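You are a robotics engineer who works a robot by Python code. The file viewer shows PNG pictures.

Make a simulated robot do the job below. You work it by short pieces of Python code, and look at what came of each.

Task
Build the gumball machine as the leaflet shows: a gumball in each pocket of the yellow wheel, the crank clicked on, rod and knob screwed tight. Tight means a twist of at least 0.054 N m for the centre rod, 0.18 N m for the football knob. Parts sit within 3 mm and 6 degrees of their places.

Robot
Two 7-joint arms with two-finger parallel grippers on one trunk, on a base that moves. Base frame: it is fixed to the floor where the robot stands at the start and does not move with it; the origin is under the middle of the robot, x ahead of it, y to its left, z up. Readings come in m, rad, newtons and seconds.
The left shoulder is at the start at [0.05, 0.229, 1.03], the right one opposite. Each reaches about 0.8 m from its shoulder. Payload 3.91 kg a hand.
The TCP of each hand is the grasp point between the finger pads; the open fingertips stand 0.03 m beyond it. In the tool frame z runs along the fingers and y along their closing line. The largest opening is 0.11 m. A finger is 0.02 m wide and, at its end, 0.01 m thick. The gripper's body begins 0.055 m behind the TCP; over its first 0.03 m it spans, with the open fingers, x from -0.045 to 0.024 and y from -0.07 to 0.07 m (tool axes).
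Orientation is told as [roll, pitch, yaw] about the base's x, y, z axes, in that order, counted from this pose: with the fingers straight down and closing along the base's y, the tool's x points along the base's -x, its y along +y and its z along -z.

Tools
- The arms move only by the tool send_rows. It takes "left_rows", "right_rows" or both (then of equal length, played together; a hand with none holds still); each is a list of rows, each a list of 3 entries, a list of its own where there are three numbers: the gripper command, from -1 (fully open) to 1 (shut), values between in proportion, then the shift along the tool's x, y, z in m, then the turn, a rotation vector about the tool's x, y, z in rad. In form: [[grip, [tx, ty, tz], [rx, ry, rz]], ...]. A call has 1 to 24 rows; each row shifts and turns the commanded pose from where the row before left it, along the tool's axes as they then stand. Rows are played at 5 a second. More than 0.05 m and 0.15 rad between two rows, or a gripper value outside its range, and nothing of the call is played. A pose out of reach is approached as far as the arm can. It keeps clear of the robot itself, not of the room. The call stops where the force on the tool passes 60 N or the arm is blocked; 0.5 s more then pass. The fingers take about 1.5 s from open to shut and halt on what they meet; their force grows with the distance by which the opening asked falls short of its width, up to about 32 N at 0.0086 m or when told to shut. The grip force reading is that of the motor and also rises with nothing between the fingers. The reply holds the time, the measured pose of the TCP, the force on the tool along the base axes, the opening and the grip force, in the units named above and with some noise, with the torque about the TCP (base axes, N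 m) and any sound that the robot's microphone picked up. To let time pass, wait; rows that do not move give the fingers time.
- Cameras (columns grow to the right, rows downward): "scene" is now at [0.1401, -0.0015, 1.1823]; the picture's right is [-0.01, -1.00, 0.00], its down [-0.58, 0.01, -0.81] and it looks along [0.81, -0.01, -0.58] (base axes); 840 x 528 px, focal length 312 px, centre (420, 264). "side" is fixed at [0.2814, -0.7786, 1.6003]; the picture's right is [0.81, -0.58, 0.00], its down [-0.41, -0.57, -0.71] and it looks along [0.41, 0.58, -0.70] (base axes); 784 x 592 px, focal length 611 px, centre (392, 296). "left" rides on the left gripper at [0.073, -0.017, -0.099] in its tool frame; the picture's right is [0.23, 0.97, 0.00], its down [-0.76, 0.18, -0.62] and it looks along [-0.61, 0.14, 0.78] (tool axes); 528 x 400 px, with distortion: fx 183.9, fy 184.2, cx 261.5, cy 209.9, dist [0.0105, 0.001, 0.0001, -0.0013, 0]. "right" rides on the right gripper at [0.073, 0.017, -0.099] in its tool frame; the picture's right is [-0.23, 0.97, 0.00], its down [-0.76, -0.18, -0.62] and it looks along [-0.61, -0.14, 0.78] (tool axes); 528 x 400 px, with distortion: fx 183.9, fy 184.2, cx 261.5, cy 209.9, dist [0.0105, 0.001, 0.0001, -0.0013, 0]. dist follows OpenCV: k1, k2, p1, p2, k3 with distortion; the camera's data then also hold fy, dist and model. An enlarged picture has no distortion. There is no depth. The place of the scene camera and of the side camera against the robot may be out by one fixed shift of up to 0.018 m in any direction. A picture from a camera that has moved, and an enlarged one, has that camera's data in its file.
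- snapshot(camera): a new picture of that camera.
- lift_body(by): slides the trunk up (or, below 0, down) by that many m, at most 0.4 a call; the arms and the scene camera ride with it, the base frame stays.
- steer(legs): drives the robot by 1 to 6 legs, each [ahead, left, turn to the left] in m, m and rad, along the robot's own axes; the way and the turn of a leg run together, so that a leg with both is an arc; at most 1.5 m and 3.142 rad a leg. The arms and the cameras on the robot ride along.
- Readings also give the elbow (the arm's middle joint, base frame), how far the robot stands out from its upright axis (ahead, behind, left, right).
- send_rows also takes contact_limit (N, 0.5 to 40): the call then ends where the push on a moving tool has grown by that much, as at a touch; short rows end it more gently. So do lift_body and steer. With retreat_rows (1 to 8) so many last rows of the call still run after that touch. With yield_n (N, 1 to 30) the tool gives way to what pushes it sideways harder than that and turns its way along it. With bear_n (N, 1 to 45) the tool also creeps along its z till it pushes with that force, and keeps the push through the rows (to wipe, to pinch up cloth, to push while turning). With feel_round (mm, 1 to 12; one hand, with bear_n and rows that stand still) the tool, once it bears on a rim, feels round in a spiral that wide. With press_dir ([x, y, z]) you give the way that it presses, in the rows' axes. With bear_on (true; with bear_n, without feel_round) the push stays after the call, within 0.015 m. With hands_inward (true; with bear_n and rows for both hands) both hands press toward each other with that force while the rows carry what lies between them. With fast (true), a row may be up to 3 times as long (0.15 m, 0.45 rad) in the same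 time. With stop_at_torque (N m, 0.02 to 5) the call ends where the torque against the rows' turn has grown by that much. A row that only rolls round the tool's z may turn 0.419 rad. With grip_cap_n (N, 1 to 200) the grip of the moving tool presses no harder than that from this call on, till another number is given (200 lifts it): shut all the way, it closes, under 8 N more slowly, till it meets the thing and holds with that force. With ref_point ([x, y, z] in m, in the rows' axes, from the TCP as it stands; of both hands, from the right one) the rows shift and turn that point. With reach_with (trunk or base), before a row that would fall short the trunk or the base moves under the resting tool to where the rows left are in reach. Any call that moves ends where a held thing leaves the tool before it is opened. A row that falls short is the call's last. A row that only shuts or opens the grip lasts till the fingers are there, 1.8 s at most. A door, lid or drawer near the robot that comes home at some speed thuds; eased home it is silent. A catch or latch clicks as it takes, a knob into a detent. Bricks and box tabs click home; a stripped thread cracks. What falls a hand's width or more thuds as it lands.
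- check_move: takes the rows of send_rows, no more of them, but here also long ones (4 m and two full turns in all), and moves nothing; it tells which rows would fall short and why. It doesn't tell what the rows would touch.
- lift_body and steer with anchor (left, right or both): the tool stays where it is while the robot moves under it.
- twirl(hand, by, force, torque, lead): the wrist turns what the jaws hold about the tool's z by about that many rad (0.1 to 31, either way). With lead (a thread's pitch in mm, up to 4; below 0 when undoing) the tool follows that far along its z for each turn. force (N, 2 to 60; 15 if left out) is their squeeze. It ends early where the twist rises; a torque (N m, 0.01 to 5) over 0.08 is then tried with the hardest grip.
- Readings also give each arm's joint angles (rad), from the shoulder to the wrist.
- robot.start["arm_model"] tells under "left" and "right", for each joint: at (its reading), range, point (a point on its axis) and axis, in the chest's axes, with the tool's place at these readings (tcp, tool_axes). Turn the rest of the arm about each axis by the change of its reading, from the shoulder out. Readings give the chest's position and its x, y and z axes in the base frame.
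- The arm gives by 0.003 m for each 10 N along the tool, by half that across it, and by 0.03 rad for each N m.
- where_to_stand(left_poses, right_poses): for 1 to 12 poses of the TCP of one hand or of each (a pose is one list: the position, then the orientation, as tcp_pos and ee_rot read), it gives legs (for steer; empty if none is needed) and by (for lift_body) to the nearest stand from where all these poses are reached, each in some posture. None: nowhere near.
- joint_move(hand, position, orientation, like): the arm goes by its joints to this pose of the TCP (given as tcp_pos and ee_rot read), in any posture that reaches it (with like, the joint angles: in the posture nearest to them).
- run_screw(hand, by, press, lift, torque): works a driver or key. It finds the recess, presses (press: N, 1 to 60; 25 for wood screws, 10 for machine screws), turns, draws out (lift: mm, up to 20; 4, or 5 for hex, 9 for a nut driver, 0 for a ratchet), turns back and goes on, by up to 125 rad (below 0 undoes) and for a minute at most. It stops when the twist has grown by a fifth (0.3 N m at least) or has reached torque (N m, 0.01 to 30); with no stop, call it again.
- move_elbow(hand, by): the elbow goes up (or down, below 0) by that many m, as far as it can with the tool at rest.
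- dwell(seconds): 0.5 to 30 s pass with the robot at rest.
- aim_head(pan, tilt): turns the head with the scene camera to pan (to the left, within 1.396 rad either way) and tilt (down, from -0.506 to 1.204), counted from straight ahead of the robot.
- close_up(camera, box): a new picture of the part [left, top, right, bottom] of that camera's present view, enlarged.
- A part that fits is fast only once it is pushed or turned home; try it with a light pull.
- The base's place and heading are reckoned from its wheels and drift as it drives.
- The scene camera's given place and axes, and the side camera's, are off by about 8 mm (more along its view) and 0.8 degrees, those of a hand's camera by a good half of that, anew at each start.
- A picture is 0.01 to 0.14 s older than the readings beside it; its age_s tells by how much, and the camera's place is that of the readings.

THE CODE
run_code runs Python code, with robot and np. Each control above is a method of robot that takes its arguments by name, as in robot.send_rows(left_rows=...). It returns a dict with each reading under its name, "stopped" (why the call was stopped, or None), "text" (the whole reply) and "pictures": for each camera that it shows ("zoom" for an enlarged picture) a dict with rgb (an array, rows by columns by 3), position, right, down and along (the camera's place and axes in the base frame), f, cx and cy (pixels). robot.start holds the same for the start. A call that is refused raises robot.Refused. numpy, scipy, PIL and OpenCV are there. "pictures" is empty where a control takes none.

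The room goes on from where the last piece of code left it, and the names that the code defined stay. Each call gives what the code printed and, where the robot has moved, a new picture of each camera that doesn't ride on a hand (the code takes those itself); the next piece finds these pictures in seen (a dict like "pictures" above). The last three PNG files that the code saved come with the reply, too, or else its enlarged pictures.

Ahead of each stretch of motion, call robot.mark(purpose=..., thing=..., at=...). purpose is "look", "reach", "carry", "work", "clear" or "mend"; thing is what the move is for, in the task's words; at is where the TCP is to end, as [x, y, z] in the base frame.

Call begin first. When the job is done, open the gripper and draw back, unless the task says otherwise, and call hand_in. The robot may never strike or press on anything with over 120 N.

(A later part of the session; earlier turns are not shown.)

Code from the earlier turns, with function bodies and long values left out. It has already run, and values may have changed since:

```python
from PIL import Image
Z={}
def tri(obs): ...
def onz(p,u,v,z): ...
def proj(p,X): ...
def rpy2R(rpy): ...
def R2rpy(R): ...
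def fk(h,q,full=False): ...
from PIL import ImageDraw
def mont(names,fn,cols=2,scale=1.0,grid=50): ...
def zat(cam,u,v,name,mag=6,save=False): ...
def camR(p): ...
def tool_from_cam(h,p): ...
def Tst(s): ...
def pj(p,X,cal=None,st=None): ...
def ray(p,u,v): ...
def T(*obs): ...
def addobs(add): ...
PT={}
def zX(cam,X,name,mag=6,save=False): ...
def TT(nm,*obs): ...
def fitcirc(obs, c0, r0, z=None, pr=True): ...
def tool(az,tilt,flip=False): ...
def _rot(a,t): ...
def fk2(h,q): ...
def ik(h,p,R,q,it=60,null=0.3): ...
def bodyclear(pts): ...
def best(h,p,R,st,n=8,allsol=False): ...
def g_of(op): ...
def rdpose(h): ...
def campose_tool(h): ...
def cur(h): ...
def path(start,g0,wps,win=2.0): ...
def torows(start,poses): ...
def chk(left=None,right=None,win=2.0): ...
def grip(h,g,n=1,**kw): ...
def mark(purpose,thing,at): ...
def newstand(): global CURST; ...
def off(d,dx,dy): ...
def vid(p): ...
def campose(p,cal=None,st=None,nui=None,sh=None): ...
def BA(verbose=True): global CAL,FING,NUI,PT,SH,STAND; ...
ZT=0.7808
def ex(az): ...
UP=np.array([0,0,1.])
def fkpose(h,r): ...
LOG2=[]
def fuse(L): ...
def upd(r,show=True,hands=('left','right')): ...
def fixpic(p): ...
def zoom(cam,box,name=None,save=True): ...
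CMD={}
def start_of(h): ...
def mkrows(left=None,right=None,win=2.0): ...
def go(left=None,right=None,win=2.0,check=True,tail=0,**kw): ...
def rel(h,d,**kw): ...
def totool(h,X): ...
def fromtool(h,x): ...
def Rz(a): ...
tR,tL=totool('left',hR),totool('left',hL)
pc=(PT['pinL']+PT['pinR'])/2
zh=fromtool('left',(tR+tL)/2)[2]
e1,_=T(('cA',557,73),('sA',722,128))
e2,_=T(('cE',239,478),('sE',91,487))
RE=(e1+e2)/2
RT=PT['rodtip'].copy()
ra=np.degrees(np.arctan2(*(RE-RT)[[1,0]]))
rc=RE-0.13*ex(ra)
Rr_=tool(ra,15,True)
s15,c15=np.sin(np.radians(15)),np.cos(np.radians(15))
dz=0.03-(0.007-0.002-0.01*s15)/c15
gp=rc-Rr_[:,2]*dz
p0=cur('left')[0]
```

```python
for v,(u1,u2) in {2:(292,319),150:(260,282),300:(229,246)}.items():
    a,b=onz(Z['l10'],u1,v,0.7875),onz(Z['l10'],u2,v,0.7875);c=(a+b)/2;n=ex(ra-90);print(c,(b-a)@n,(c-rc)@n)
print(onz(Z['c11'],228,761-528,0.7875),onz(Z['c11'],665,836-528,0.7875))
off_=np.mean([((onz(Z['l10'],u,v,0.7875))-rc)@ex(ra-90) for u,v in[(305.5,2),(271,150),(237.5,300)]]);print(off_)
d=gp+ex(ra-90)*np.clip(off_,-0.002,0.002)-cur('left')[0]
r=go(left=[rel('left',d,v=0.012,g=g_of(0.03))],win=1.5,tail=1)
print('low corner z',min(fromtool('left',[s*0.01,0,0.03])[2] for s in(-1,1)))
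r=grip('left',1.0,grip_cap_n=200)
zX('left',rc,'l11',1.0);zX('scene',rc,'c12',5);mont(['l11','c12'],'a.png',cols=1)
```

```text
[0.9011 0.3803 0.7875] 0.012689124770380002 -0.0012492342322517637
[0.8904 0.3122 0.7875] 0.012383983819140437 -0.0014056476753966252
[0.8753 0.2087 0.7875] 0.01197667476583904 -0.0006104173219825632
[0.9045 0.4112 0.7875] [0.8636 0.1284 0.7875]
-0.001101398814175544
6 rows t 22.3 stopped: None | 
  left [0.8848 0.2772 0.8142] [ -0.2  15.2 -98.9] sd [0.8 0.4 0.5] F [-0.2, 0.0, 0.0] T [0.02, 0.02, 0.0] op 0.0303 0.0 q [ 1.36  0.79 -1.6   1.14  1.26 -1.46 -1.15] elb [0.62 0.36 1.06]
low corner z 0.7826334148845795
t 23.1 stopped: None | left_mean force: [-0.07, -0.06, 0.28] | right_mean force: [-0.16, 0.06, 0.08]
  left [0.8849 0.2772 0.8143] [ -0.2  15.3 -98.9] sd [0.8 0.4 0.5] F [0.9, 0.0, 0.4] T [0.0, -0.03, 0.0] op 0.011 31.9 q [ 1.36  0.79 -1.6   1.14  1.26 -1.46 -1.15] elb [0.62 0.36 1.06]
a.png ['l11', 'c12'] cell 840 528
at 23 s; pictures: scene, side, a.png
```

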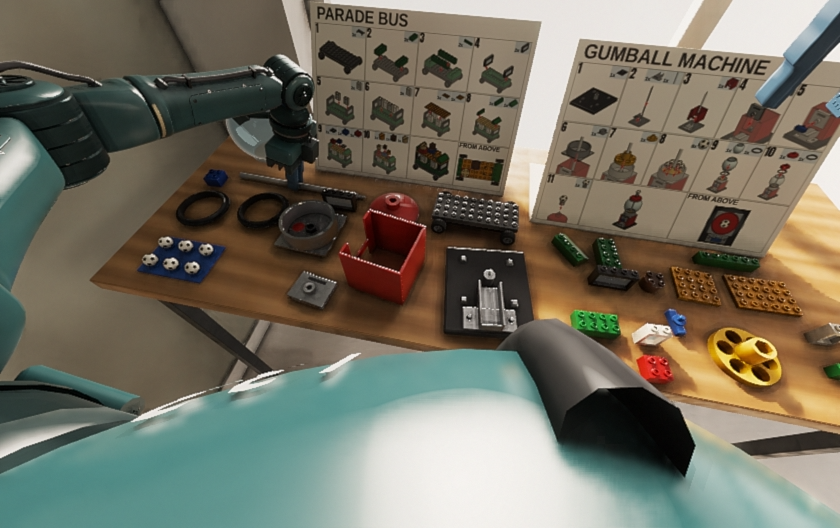

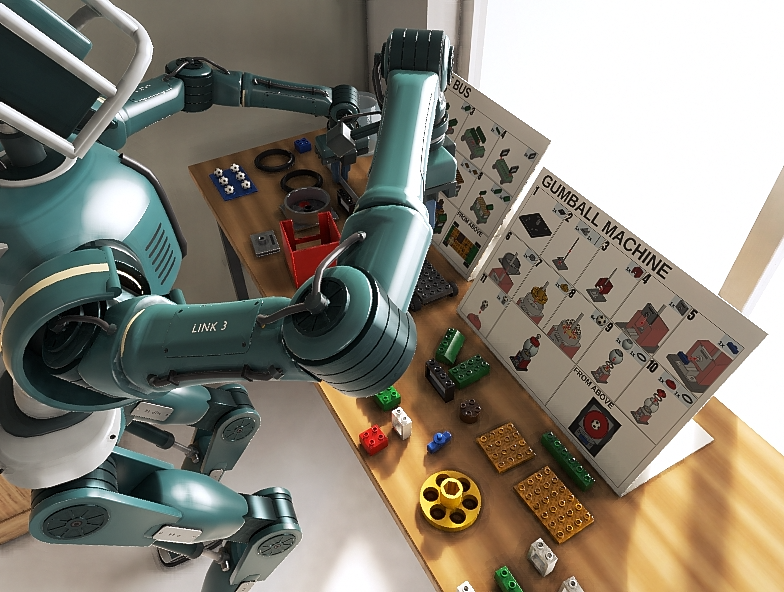

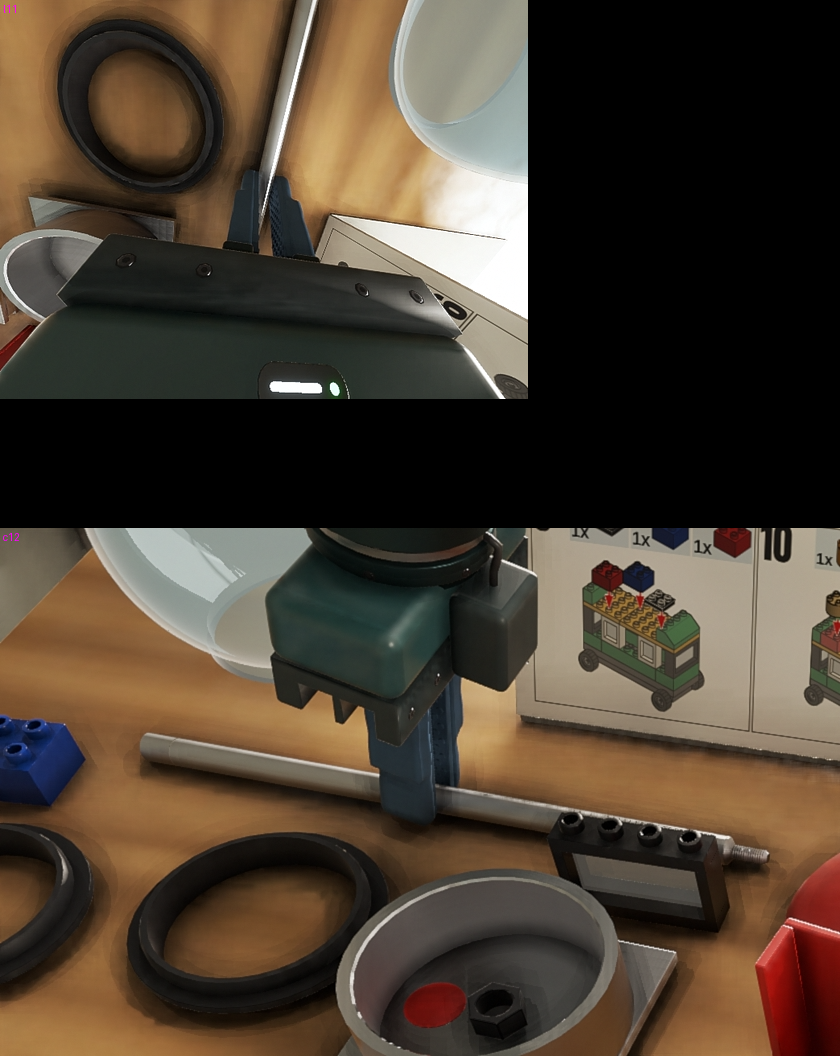

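```python
pL,RL=cur('left')
E=onz(Z['c12'],143,747-528,0.7868);Tp=onz(Z['c12'],769,856-528,0.7868);print(E,Tp,np.linalg.norm(E-Tp))
tE,tT=totool('left',E),totool('left',Tp);print(tE,tT);tE[1]=0;tT[1]=0
M=PT['stud'][:2].copy()
ax=(tT-tE)/np.linalg.norm(tT-tE);th=np.degrees(np.arctan2(-ax[0],-ax[2]));print(ax,th)
Rp=tool(-55,th);print(Rp@ax)
pp=np.array([*M,0.8265+0.008])-Rp@tE;print(pp)
mark('carry','centre rod',pp-UP*0.015)
r=go(left=[dict(p=pL+UP*0.07,v=0.025),dict(p=[0.83,0.21,0.99],R=tool(-90,15)),dict(p=[0.72,0.02,1.07],R=tool(-65,62)),dict(p=pp+UP*0.075,R=Rp),dict(p=pp,v=0.025)],tail=1)
Eh=fromtool('left',tE);print(Eh,fromtool('left',tT))
zX('scene',Eh,'c13',6);zX('right',Eh,'r6',6);zX('scene',fromtool('left',tT),'c14',4);zX('right',fromtool('left',tT),'r7',3);mont(['c13','r6','c14','r7'],'a.png',cols=2)
```

```text
[0.9057 0.4133 0.7868] [0.8636 0.1289 0.7868] 0.2874174673893666
[ 0.1256 -0.0003  0.0627] [-0.1517  0.0019 -0.0129]
[-0.9648  0.     -0.2631] 74.74739734682453
[-0.  0.  1.]
[ 0.6569 -0.0906  0.9721]
23 rows t 27.8 stopped: None | 
  left [ 0.655  -0.0912  0.9712] [  0.9 -74.7 -55.9] sd [0.6 0.2 1.2] F [0.2, -0.3, 0.1] T [-0.03, 0.05, -0.03] op 0.011 32.1 q [ 0.91  0.74 -1.31  2.42  0.06 -0.91  1.05] elb [0.58 0.35 0.97]
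[ 0.6711 -0.1133  0.8335] [ 0.6703 -0.1143  1.1209]
a.png ['c13', 'r6', 'c14', 'r7'] cell 840 528
at 28 s; pictures: scene, side, a.png
```

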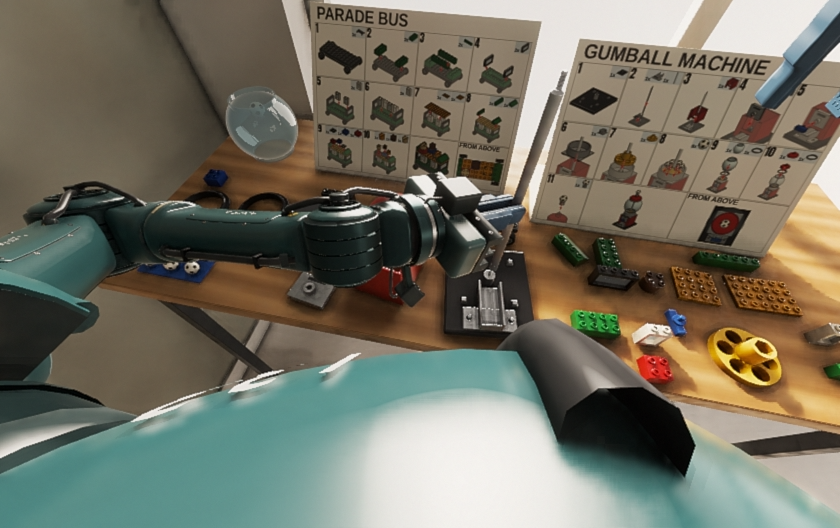

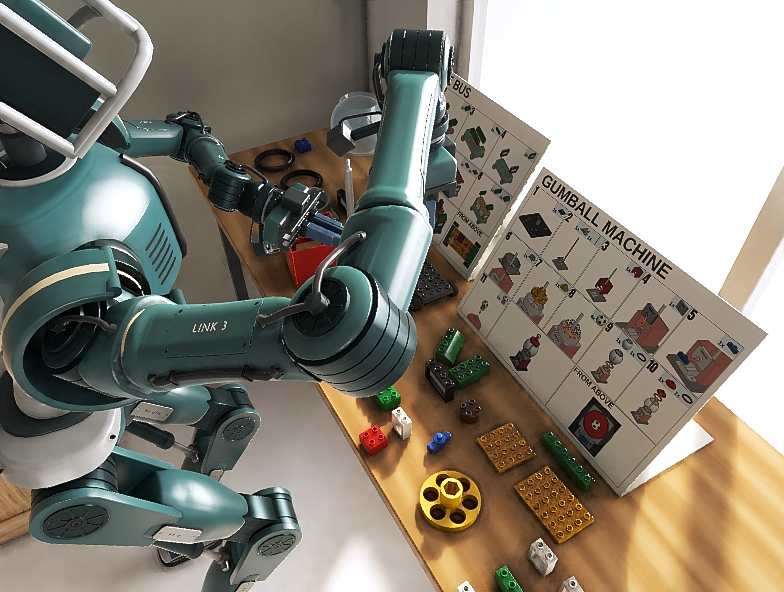

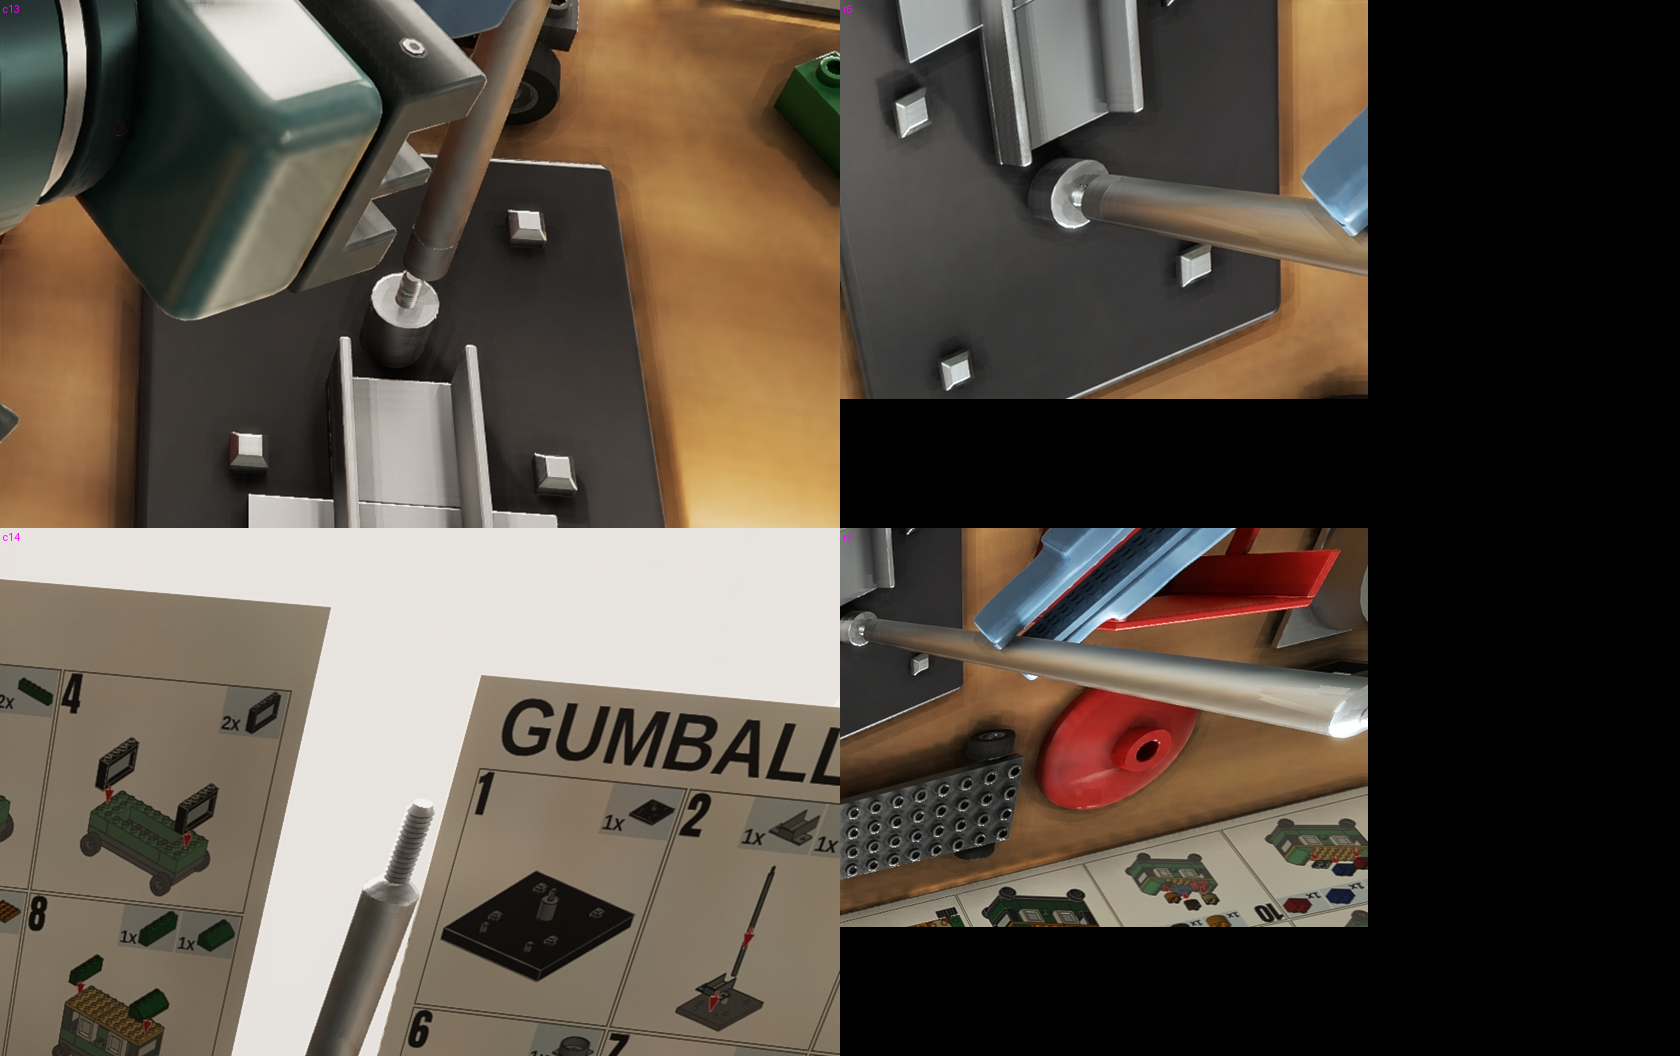

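```python
def circ(c,r,n=48,ax=(0,0,1)):
    ax=np.array(ax,float);ax/=np.linalg.norm(ax);a=np.cross(ax,[1,0,0] if abs(ax[0])<0.9 else [0,1,0]);a/=np.linalg.norm(a);b=np.cross(ax,a);t=np.linspace(0,2*np.pi,n+1)
    return np.array(c)+r*(np.outer(np.cos(t),a)+np.outer(np.sin(t),b))
def sil(p,A,B,r):
    o,_=campose(p);A=np.array(A,float);B=np.array(B,float);n=np.cross(B-A,A-o);n/=np.linalg.norm(n)
    return [np.array([A+s*r*n,B+s*r*n]) for s in(1,-1)]
def ov(name,lines,col=(0,255,0),up=1,dots=True):
    p=Z[name];im=Image.fromarray(p['rgb']).convert('RGB')
    if up!=1: im=im.resize((int(im.width*up),int(im.height*up)),Image.BICUBIC)
    d=ImageDraw.Draw(im)
    for L in lines:
        c=col
        if isinstance(L,tuple): L,c=L
        L=np.atleast_2d(L);uv=(pj(p,L)+0.0)*up
        if len(L)==1: u,v=uv[0];d.line([u-5,v,u+5,v],fill=c);d.line([u,v-5,u,v+5],fill=c)
        elif dots:
            for a,b in zip(uv[:-1],uv[1:]):
                n=max(1,int(np.linalg.norm(b-a)/8))
                for s in np.arange(n)/n: q=a+(b-a)*s;d.rectangle([q[0]-0.5,q[1]-0.5,q[0]+0.5,q[1]+0.5],fill=c)
        else: d.line([tuple(x) for x in uv],fill=c)
    return im
def show(ims,fn,cols=2):
    w=max(i.width for i in ims);h=max(i.height for i in ims);rows=(len(ims)+cols-1)//cols
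    M_=Image.new('RGB',(w*cols,h*rows))
    for k,im in enumerate(ims): M_.paste(im,((k%cols)*w,(k//cols)*h))
    M_.save(fn);print(fn,'cell',w,h)
zX('scene',Eh+UP*0.004,'c15',14);zX('right',Eh+UP*0.004,'r8',12)
L=lambda n:[circ([*M,0.8135],0.01),circ([*M,0.8335],0.006)]+sil(Z[n],[*M,0.8335],[*M,0.9],0.006)
show([ov('c15',L('c15')),ov('r8',L('r8'),up=1.32)],'a.png',cols=1)
```

```text
a.png cell 840 528
at 28 s; pictures: a.png
```

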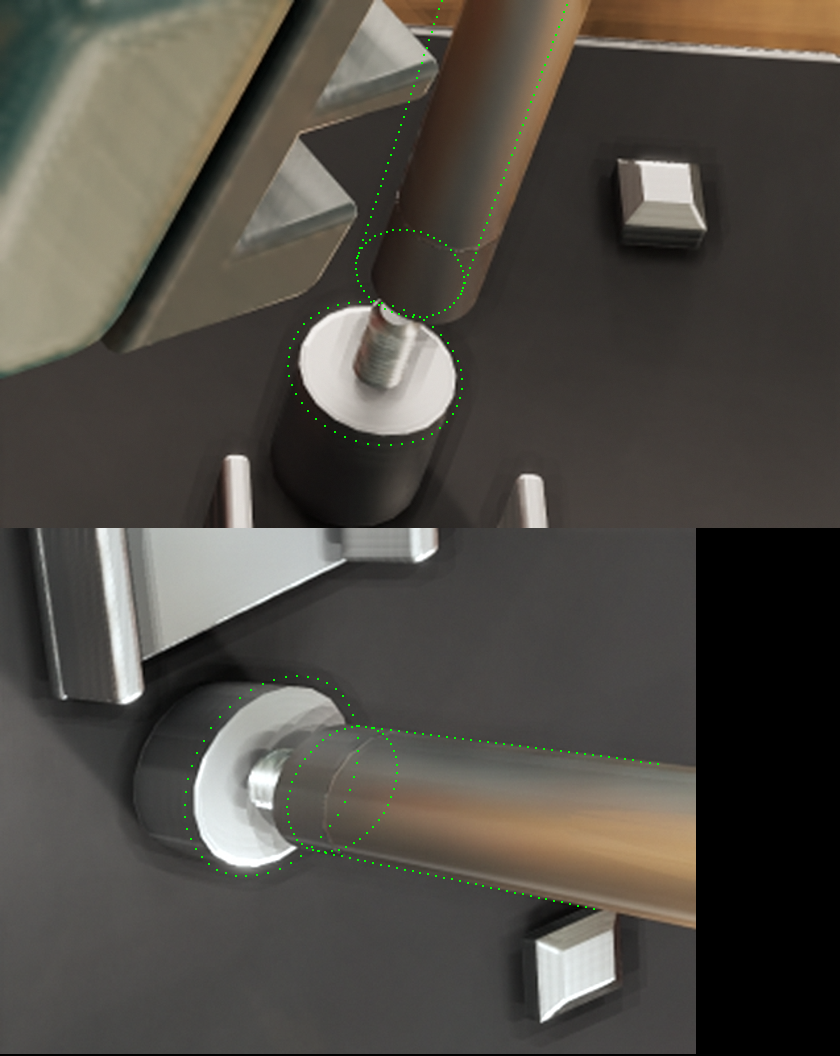

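```python
r=go(left=[rel('left',[0.0007,0.0016,-0.003],v=0.003),rel('left',[0.0007,0.0016,-0.02],v=0.0025)],win=1,contact_limit=3)
Eh=fromtool('left',tE);print(Eh,fromtool('left',tT))
zX('scene',[*M,0.83],'c15',14);zX('right',[*M,0.83],'r8',12)
L=lambda n:[circ([*M,0.8135],0.009),circ([*M,Eh[2]],0.006)]+sil(Z[n],[*M,Eh[2]],[*M,0.9],0.006)
show([ov('c15',L('c15')),ov('r8',L('r8'),up=1.32)],'a.png',cols=1)
```

```text
9 rows t 30.2 stopped: stopped in row 9 (left hand): the force on the tool changed by as much as was asked; the commanded pose now lies on the row's line, as far along as the tool got | stopped in row 9 (left hand): the force on the tool changed by as much as was asked; the commanded pose now lies on the row's line, as far along as the tool got
  left [ 0.6561 -0.0892  0.9558] [  0.9 -74.9 -55.9] sd [0.2 0.4 0.3] F [-0.5, 0.3, 0.3] T [-0.08, -0.06, -0.02] op 0.011 31.6 q [ 0.86  0.75 -1.32  2.4   0.   -0.87  1.06] elb [0.57 0.36 0.96]
[ 0.6724 -0.1117  0.8182] [ 0.6712 -0.1118  1.1056]
a.png cell 840 528
at 30 s; pictures: scene, side, a.png
```

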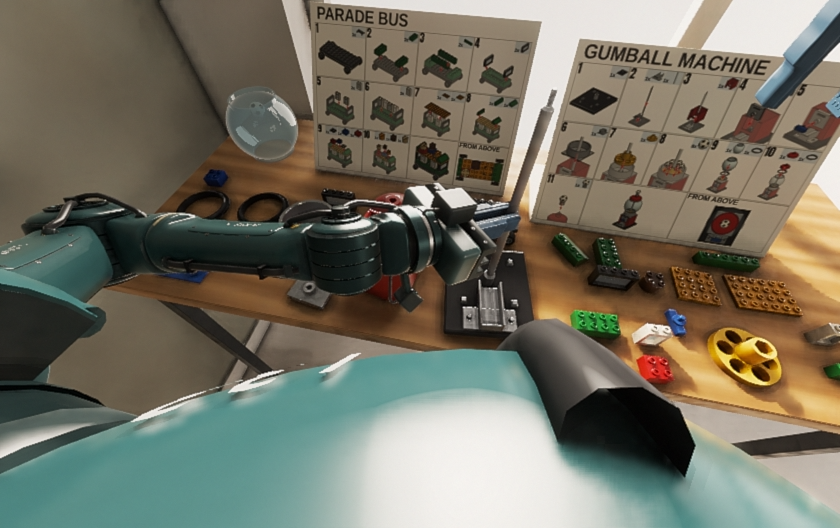

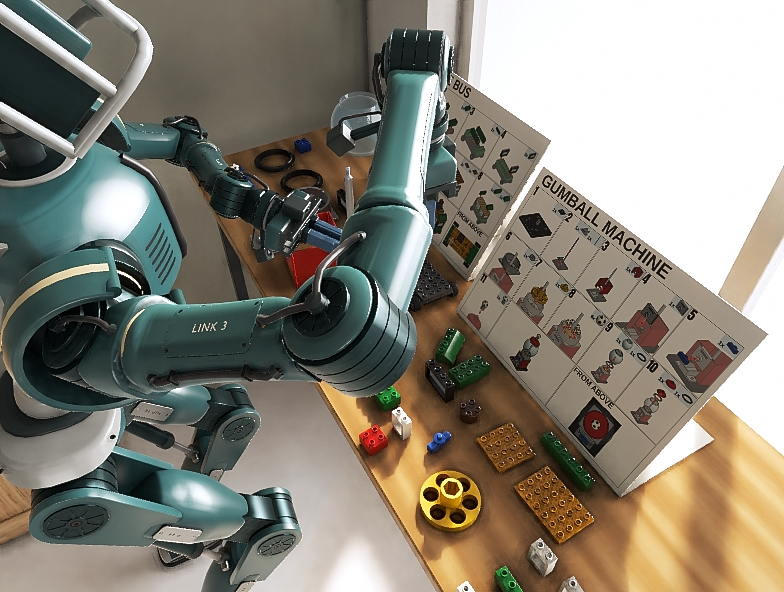

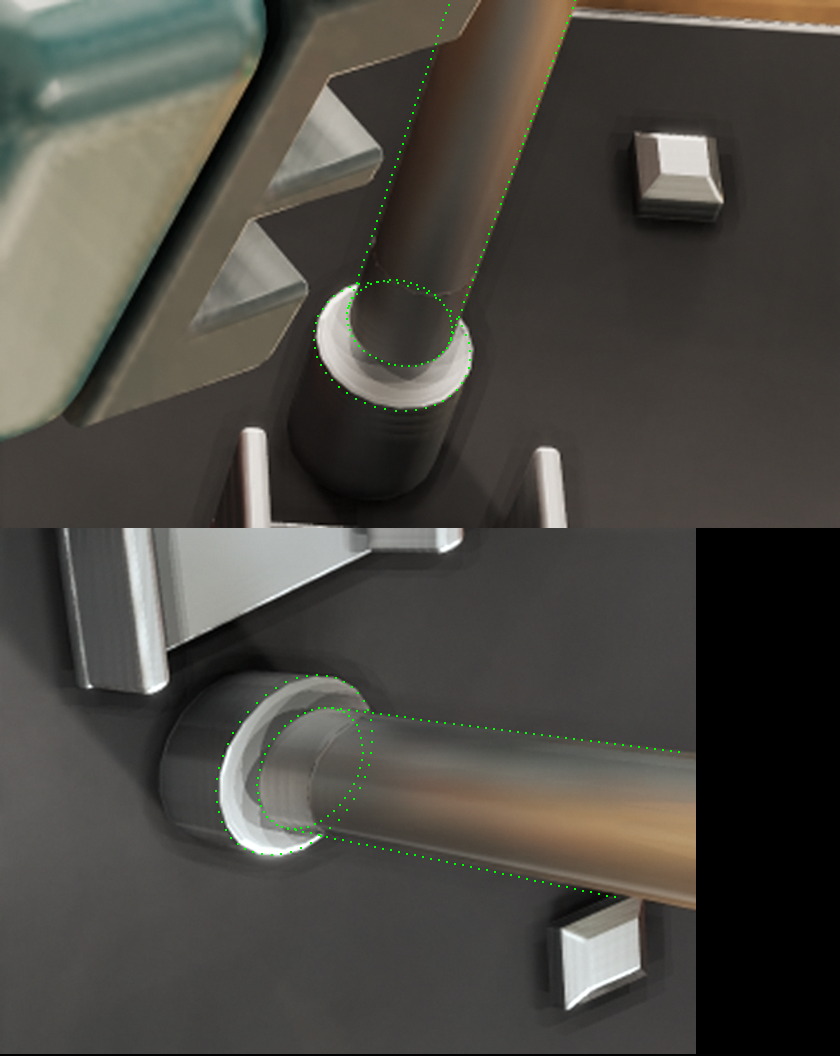

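```python
gp=np.array([*M,1.074])
mark('reach','centre rod',gp)
r=go(right=[dict(p=[0.668,-0.17,1.165],R=tool(0,0),g=g_of(0.03)),dict(p=[*M,1.165],v=0.03),dict(p=gp+UP*0.025,v=0.025)],tail=1)
tip=fromtool('left',tT)
zX('scene',tip-UP*0.02,'c16',3);zX('right',tip-UP*0.02,'r9',2.5)
L=lambda n:sil(Z[n],[*M,0.95],[*M,1.087],0.006)+[np.array([*M,tip[2]])]
show([ov('c16',L('c16')),ov('r9',L('r9'),up=1.32)],'a.png',cols=1)
```

```text
11 rows t 32.5 stopped: None | 
  right [ 0.6738 -0.1124  1.099 ] [-0.   0.2  0.1] sd [0.5 0.4 0.3] F [0.3, 0.0, -0.9] T [0.0, -0.02, 0.01] op 0.0305 0.0 q [ 2.05  0.3  -1.6   1.58 -1.11  1.68 -2.02] elb [ 0.53 -0.37  1.25]
a.png cell 840 528
at 33 s; pictures: scene, side, a.png
```

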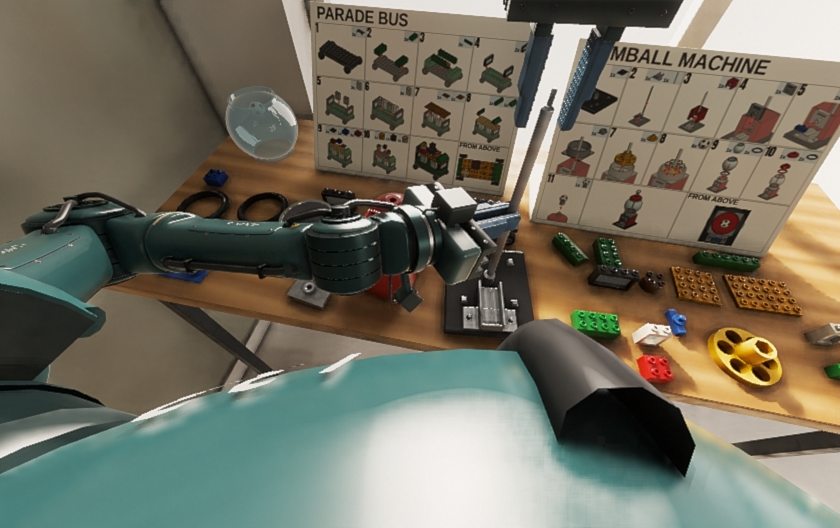

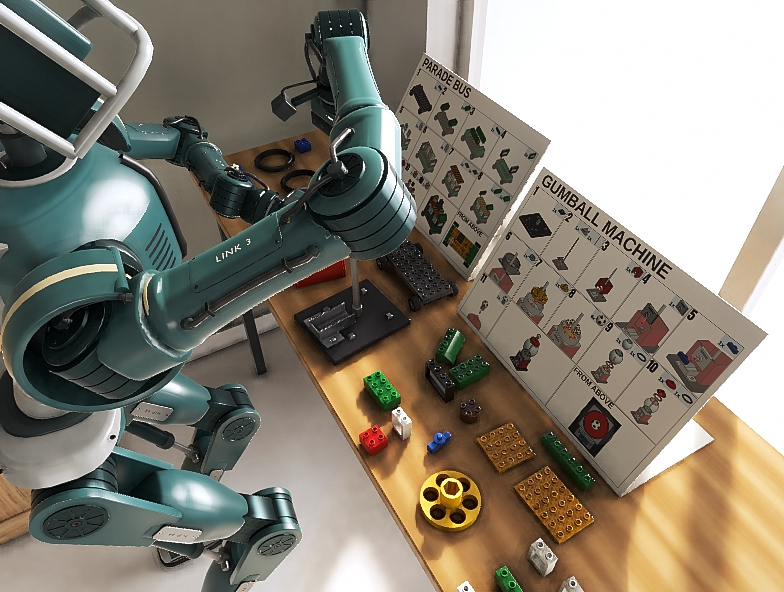

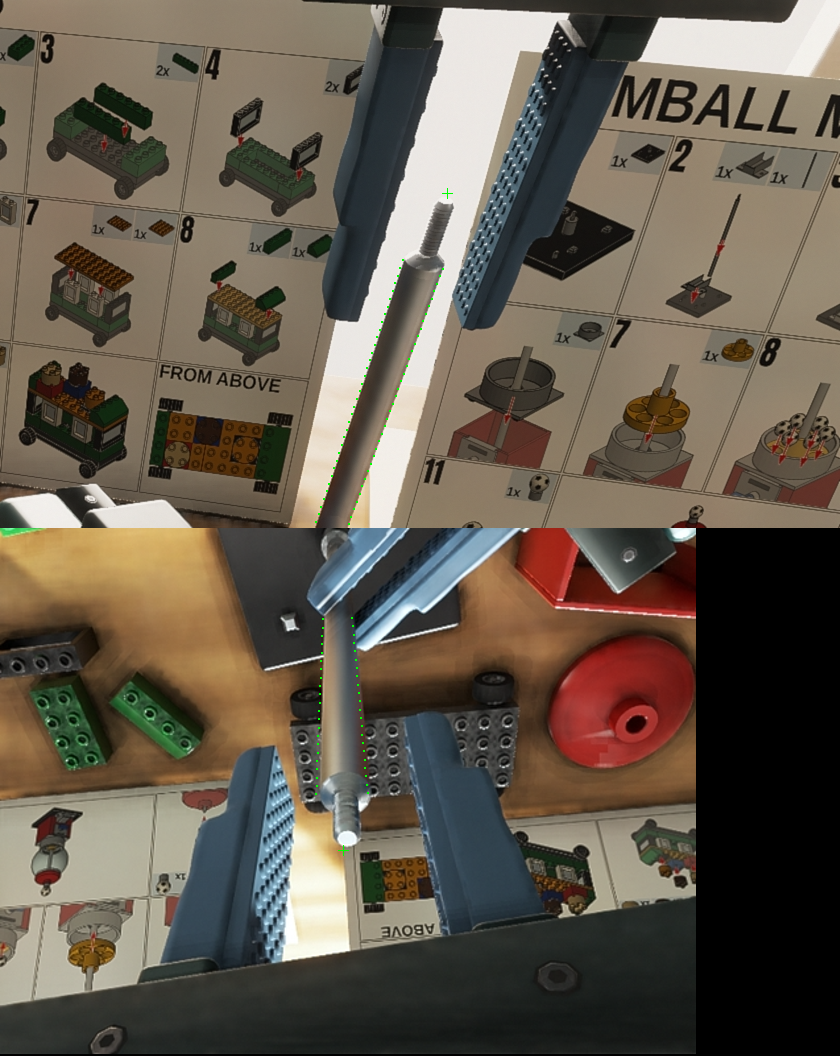

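```python
tip=TT('tip',('c16',444,203),('r9',347/1.32,(837-528)/1.32))
print('tip in tool',totool('right',tip))
c=cur('right')[0]
d=np.array([*(0.5*(tip[:2]+M)-c[:2]),1.072-c[2]]);print(d)
r=go(right=[rel('right',d,v=0.012,g=g_of(0.022))],win=1.5)
r=grip('right',1.0,grip_cap_n=15)
r=grip('left',g_of(0.024))
mark('work','centre rod',cur('right')[0]-UP*0.004)
r=robot.twirl(hand='right',by=12.0,force=15,torque=0.08,lead=1.5);CMD.pop('right',None);upd(r)
def studview():
    zX('scene',[*M,0.83],'c15',14);zX('side',[*M,0.82],'s15',14)
    L=lambda n:[circ([*M,0.8135],0.009)]+sil(Z[n],[*M,0.8135],[*M,0.9],0.006)
    show([ov('c15',L('c15')),ov('s15',L('s15'))],'a.png',cols=1)
studview()
```

```text
tip [ 0.6705 -0.1121  1.1037] [0.3 0.3]
tip in tool [ 0.0034  0.0003 -0.0047]
[-0.0023 -0.0002 -0.027 ]
4 rows t 34.0 stopped: None | 
  right [ 0.6712 -0.1131  1.0717] [-0.  -0.1 -0. ] sd [0.3 0.3 0.6] F [-0.5, 0.3, -0.2] T [0.0, -0.02, -0.01] op 0.0215 0.0 q [ 2.01  0.32 -1.62  1.64 -1.15  1.62 -1.99] elb [ 0.53 -0.38  1.24]
t 35.4 stopped: None | left_mean force: [0.02, -0.08, -0.39] | right_mean force: [-0.17, 0.35, 0.16]
  right [ 0.6714 -0.1126  1.0714] [-0. -0. -0.] sd [0.3 0.2 0.5] F [0.1, 0.1, 0.3] T [-0.01, 0.0, 0.04] op 0.0117 13.6 q [ 2.01  0.31 -1.62  1.64 -1.15  1.62 -1.99] elb [ 0.53 -0.38  1.24]
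t 36.0 stopped: None | left_mean force: [0.23, -0.17, -0.12] | right_mean force: [-0.12, 0.78, -0.27]
  left [ 0.6562 -0.0893  0.9551] [  0.4 -74.7 -55.4] sd [0.2 0.4 0.5] F [0.2, 1.1, 0.4] T [0.01, 0.0, -0.01] op 0.0241 0.0 q [ 0.86  0.75 -1.32  2.4   0.01 -0.87  1.06] elb [0.57 0.36 0.96]
t 71.4 stopped: None | left_mean force: [-0.18, 0.01, 0.03] | right_mean force: [-0.13, 0.22, -0.2] | fingers rolled: 12.008 | strokes: 5
  left [ 0.6559 -0.0897  0.9551] [  0.5 -74.7 -55.5] sd [0.4 0.1 0.5] F [0.3, -0.2, 0.8] T [-0.01, 0.03, 0.0] op 0.0241 0.1 q [ 0.86  0.75 -1.32  2.4   0.   -0.86  1.06] elb [0.57 0.36 0.96]
  right [ 0.6716 -0.1127  1.0691] [  -0.    -0.6 -148.6] sd [0.  0.5 0.4] F [0.0, -0.4, -0.2] T [-0.01, -0.01, 0.02] op 0.0192 0.1 q [ 1.99  0.31 -1.61  1.63 -1.16  1.64  0.61] elb [ 0.53 -0.38  1.23]
a.png cell 840 592
at 71 s; pictures: scene, side, a.png
```

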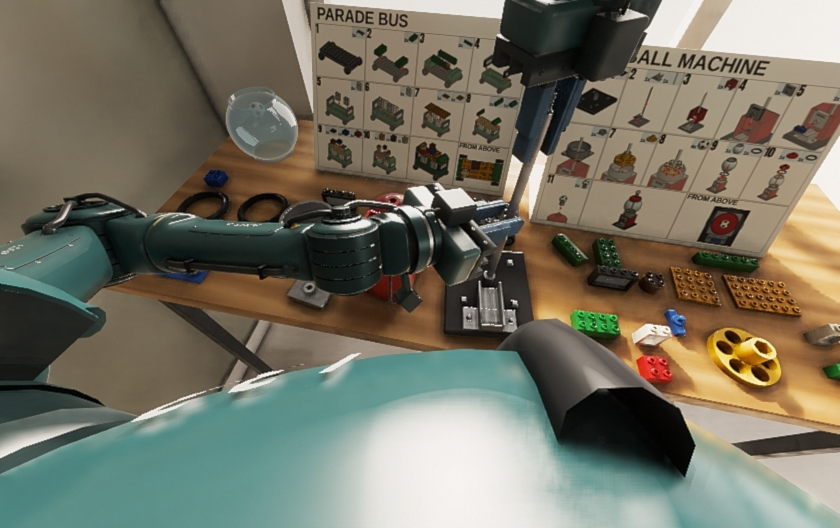

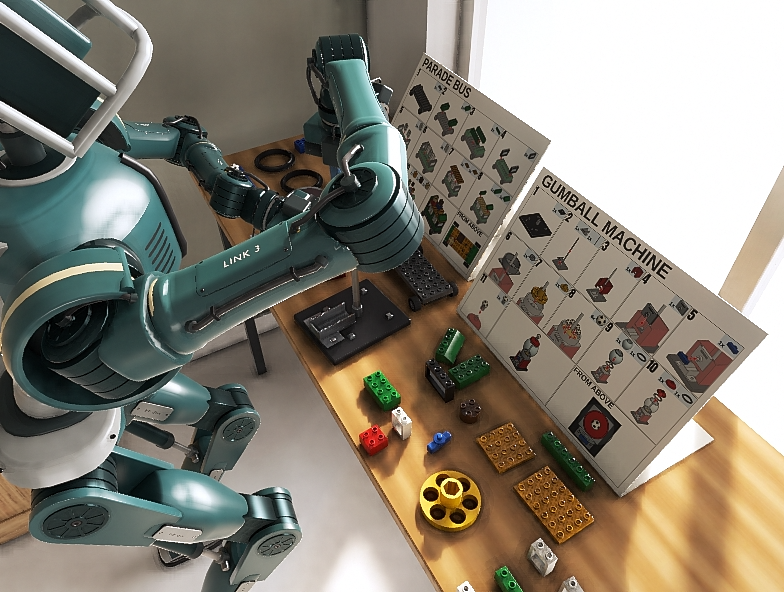

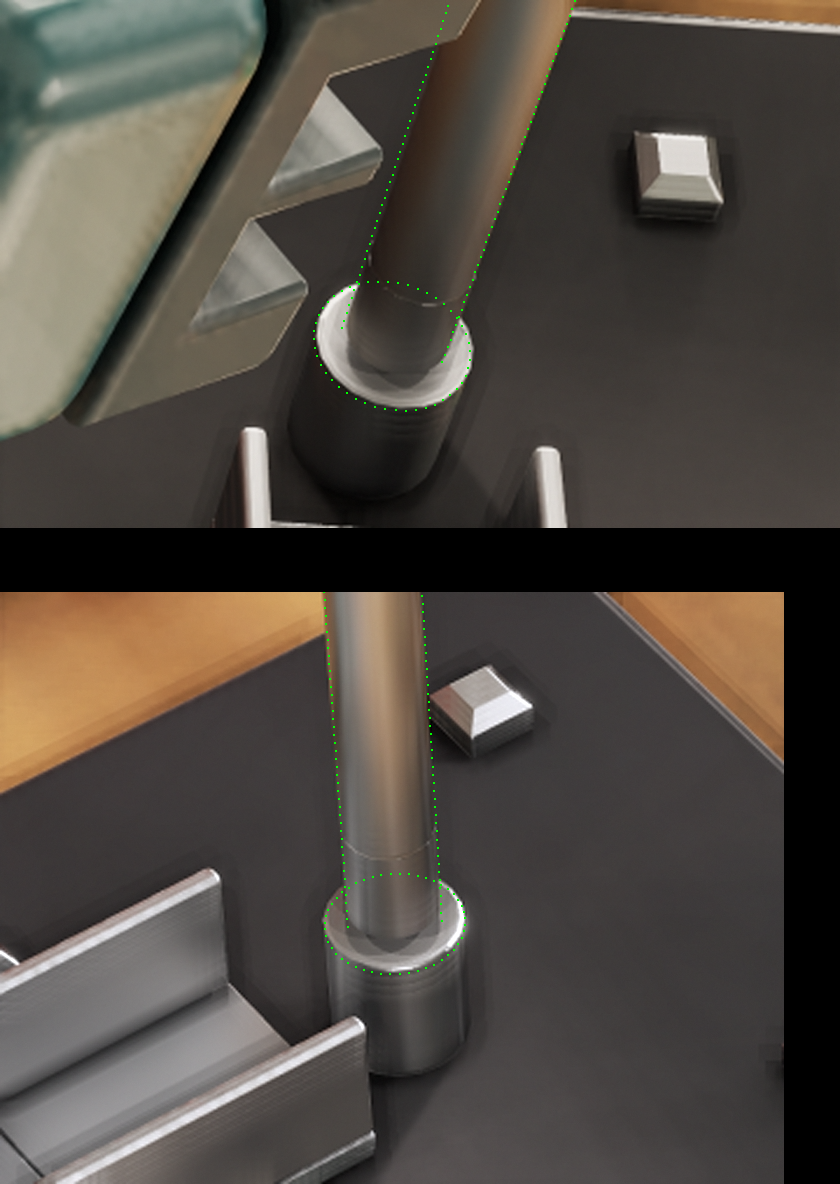

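```python
r=robot.twirl(hand='right',by=16.0,force=20,torque=0.09,lead=1.25);CMD.pop('right',None);upd(r)
studview()
```

```text
t 121.5 stopped: the twist at the wrist rose to the torque asked for | left_mean force: [-0.17, 0.09, -0.04] | right_mean force: [0.18, 0.36, -0.02] | fingers rolled: 12.985 | strokes: 7 | stopped: the twist at the wrist rose to the torque asked for
  left [ 0.6559 -0.0897  0.9553] [  0.6 -74.7 -55.6] sd [0.3 0.1 0.6] F [-0.7, 0.6, 0.1] T [0.02, 0.0, 0.04] op 0.0241 0.0 q [ 0.86  0.75 -1.32  2.4   0.   -0.86  1.06] elb [0.57 0.36 0.96]
  right [ 0.6723 -0.1127  1.0673] [  -0.    -0.6 -121.1] sd [0.8 0.3 0.6] F [-0.2, 0.1, 0.8] T [-0.01, 0.01, -0.02] op 0.0196 0.1 q [ 1.94  0.31 -1.56  1.64 -1.21  1.68  0.15] elb [ 0.54 -0.38  1.22]
a.png cell 840 592
at 121 s; pictures: scene, side, a.png
```

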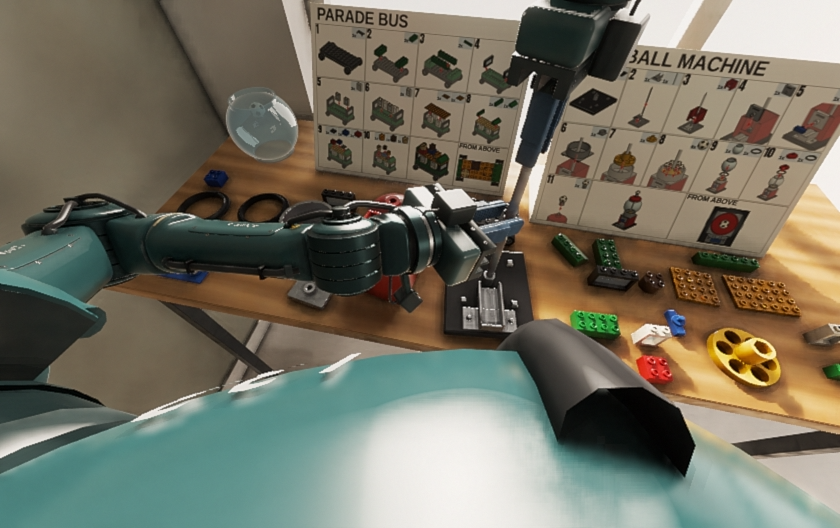

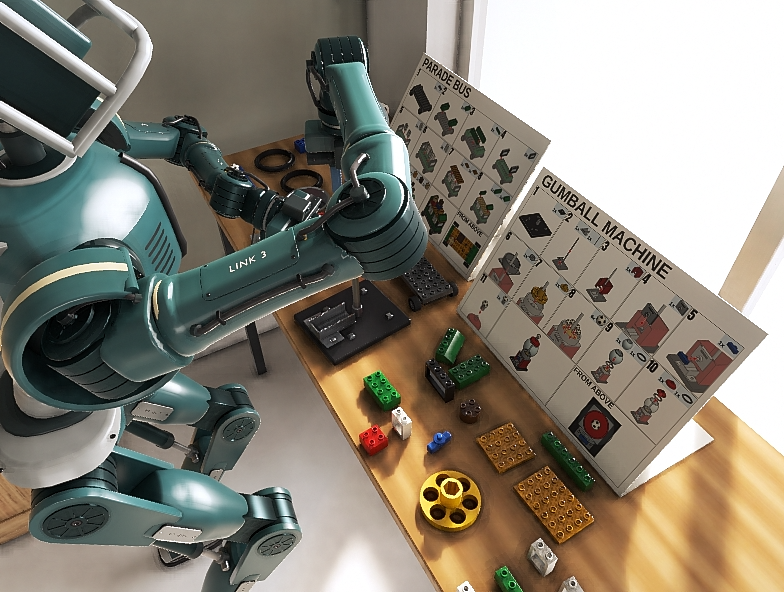

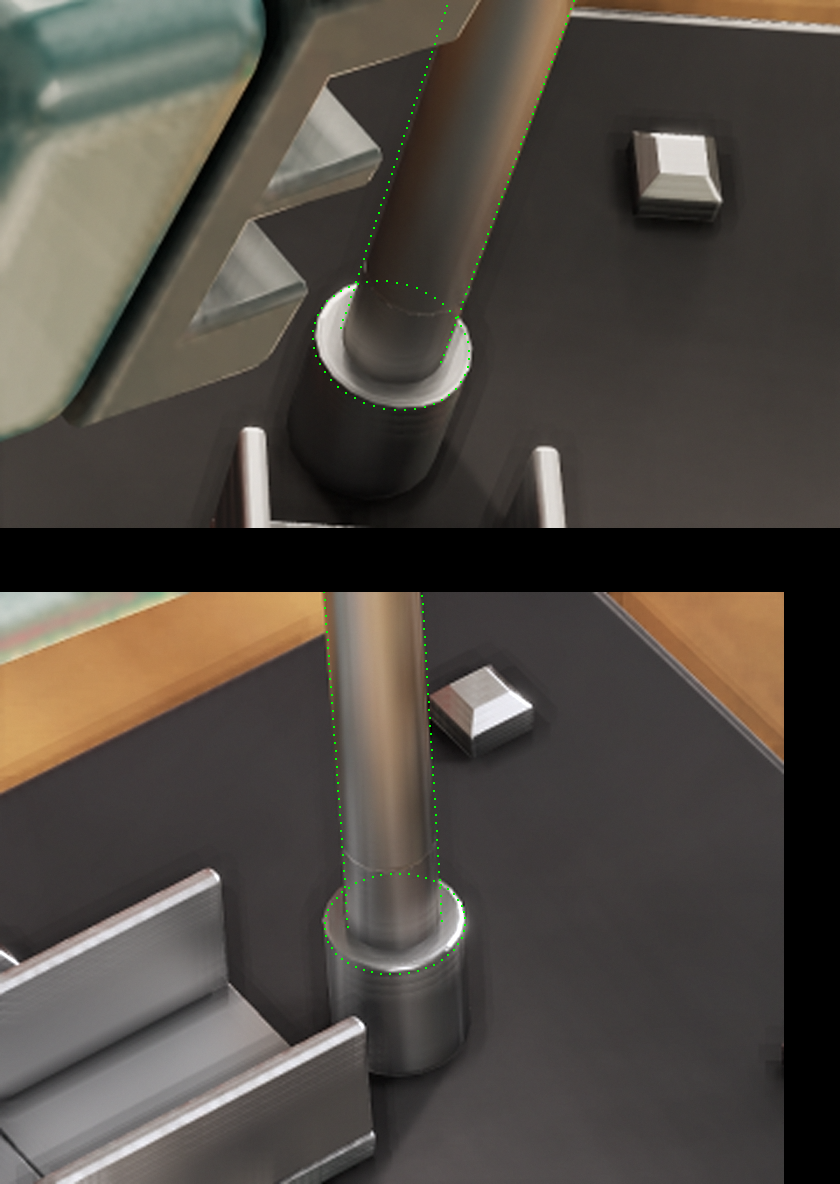

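```python
C4=np.array([PT[k] for k in('boxFRtop','boxFLtop','boxBRtop','boxBLtop')]);print(C4)
bc=C4.mean(0);f1=(C4[1]-C4[0])+(C4[3]-C4[2]);f2=(C4[2]-C4[0])+(C4[3]-C4[1])
a1=np.degrees(np.arctan2(f1[1],f1[0]));a2=np.degrees(np.arctan2(f2[1],f2[0]))+90;bfa=(a1+a2)/2;print(bc,a1,a2,np.linalg.norm(f1)/2,np.linalg.norm(f2)/2)
Rb=tool(bfa-180,30);Cg=bc+0.025*ex(bfa)-UP*0.018;gp=Cg-0.012*Rb[:,2];print(gp)
pL,RL=cur('left');pR,RR=cur('right')
mark('clear','centre rod',[0.56,-0.55,0.97])
r=go(right=[dict(p=pR+UP*0.09,g=g_of(0.03),v=0.03),dict(p=[0.63,-0.27,1.16]),dict(p=[0.56,-0.55,0.97],R=tool(-175,0))],
     left=[dict(p=pL-RL[:,2]*0.045+UP*0.025,v=0.02),dict(p=[0.65,0.02,1.0],R=tool(-80,55),g=g_of(0.05)),dict(p=gp+UP*0.09,R=Rb,g=-1),dict(p=gp+UP*0.052,v=0.02)],tail=1)
mark('reach','red body',gp)
def boxlines(c,az,w=0.049,h=0.09):
    f,l=ex(az),ex(az+90);q=np.array([c+w*(a*f+b*l) for a,b in[(1,1),(1,-1),(-1,-1),(-1,1),(1,1)]]);return [q,q-UP*h]+[np.array([x,x-UP*h]) for x in q[:4]]
zX('left',bc,'l12',1.2);zX('scene',bc-UP*0.01,'c17',3.5)
show([ov('l12',boxlines(bc,bfa),up=1.32),ov('c17',boxlines(bc,bfa))],'a.png',cols=1)
```

```text
[[ 0.6228  0.0223  0.8704]
 [ 0.6505  0.1174  0.8704]
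 [ 0.7161 -0.0048  0.8703]
 [ 0.7449  0.0893  0.8702]]
[0.6836 0.056  0.8703] 73.36002289743254 73.59198150335011 0.09871675730561581 0.09776181761906699
[0.6924 0.0858 0.8627]
Traceback (most recent call last):
  File "code41", line 8, in <module>
    r=go(right=[dict(p=pR+UP*0.09,g=g_of(0.03),v=0.03),dict(p=[0.63,-0.27,1.16]),dict(p=[0.56,-0.55,0.97],R=tool(-175,0))],
  File "code30", line 29, in go
    raise Exception('part %d/%d: '%(i+1,k)+c['text'])
Exception: part 1/1: left hand would fall short: row 3, 4 (row 3: joint 4 at its end (1 is at the shoulder); short by 0.003 m and 0.0 rad; another posture of the arm reaches the last pose; with reach_with the robot looks for a place from which the rows are in reach)
at 121 s; pictures: scene, side
```

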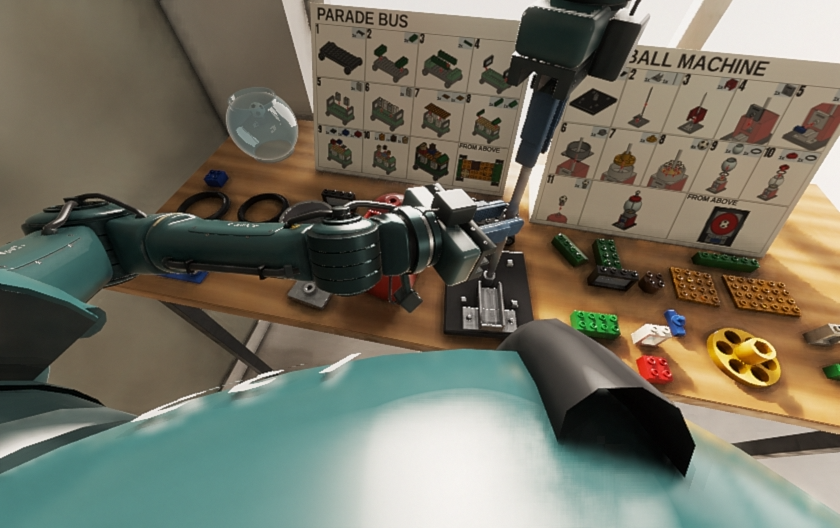

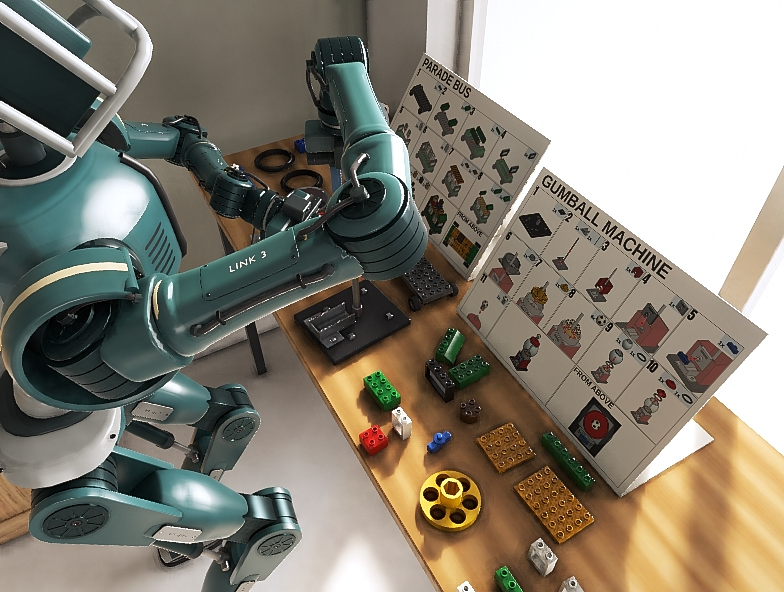

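```python
r=go(right=[dict(p=pR+UP*0.09,g=g_of(0.03),v=0.03),dict(p=[0.63,-0.27,1.16]),dict(p=[0.56,-0.55,0.97],R=tool(-175,0))],
     left=[dict(p=pL-RL[:,2]*0.024+UP*0.008,v=0.015),dict(p=[0.665,0.0,0.99],R=tool(-85,55),g=g_of(0.05)),dict(p=gp+UP*0.09,R=Rb,g=-1),dict(p=gp+UP*0.052,v=0.02)],tail=1)
def boxlines(c,az,w=0.049,h=0.09):
    f,l=ex(az),ex(az+90);q=np.array([c+w*(a*f+b*l) for a,b in[(1,1),(1,-1),(-1,-1),(-1,1),(1,1)]]);return [q,q-UP*h]+[np.array([x,x-UP*h]) for x in q[:4]]
zX('left',bc,'l12',1.2);zX('scene',bc-UP*0.01,'c17',3.5)
show([ov('l12',boxlines(bc,bfa),up=1.32),ov('c17',boxlines(bc,bfa))],'a.png',cols=1)
```

```text
19 rows t 125.5 stopped: None | 
  left [0.6921 0.0873 0.913 ] [  -0.   -30.2 -106.7] sd [0.8 0.1 0.8] F [-0.3, 0.0, 0.1] T [-0.03, 0.01, 0.03] op 0.1095 0.0 q [ 1.59  1.1  -1.72  1.99  1.94 -1.1  -0.92] elb [0.56 0.43 1.11]
  right [ 0.5606 -0.5516  0.9695] [  -0.1   -0.  -174.8] sd [0.2 0.8 0.5] F [-0.1, -0.6, 0.0] T [-0.01, 0.0, -0.03] op 0.03 0.0 q [ 1.95  1.51 -1.83  1.8  -1.52  1.69  0.02] elb [ 0.26 -0.57  1.12]
a.png cell 840 528
at 126 s; pictures: scene, side, a.png
```

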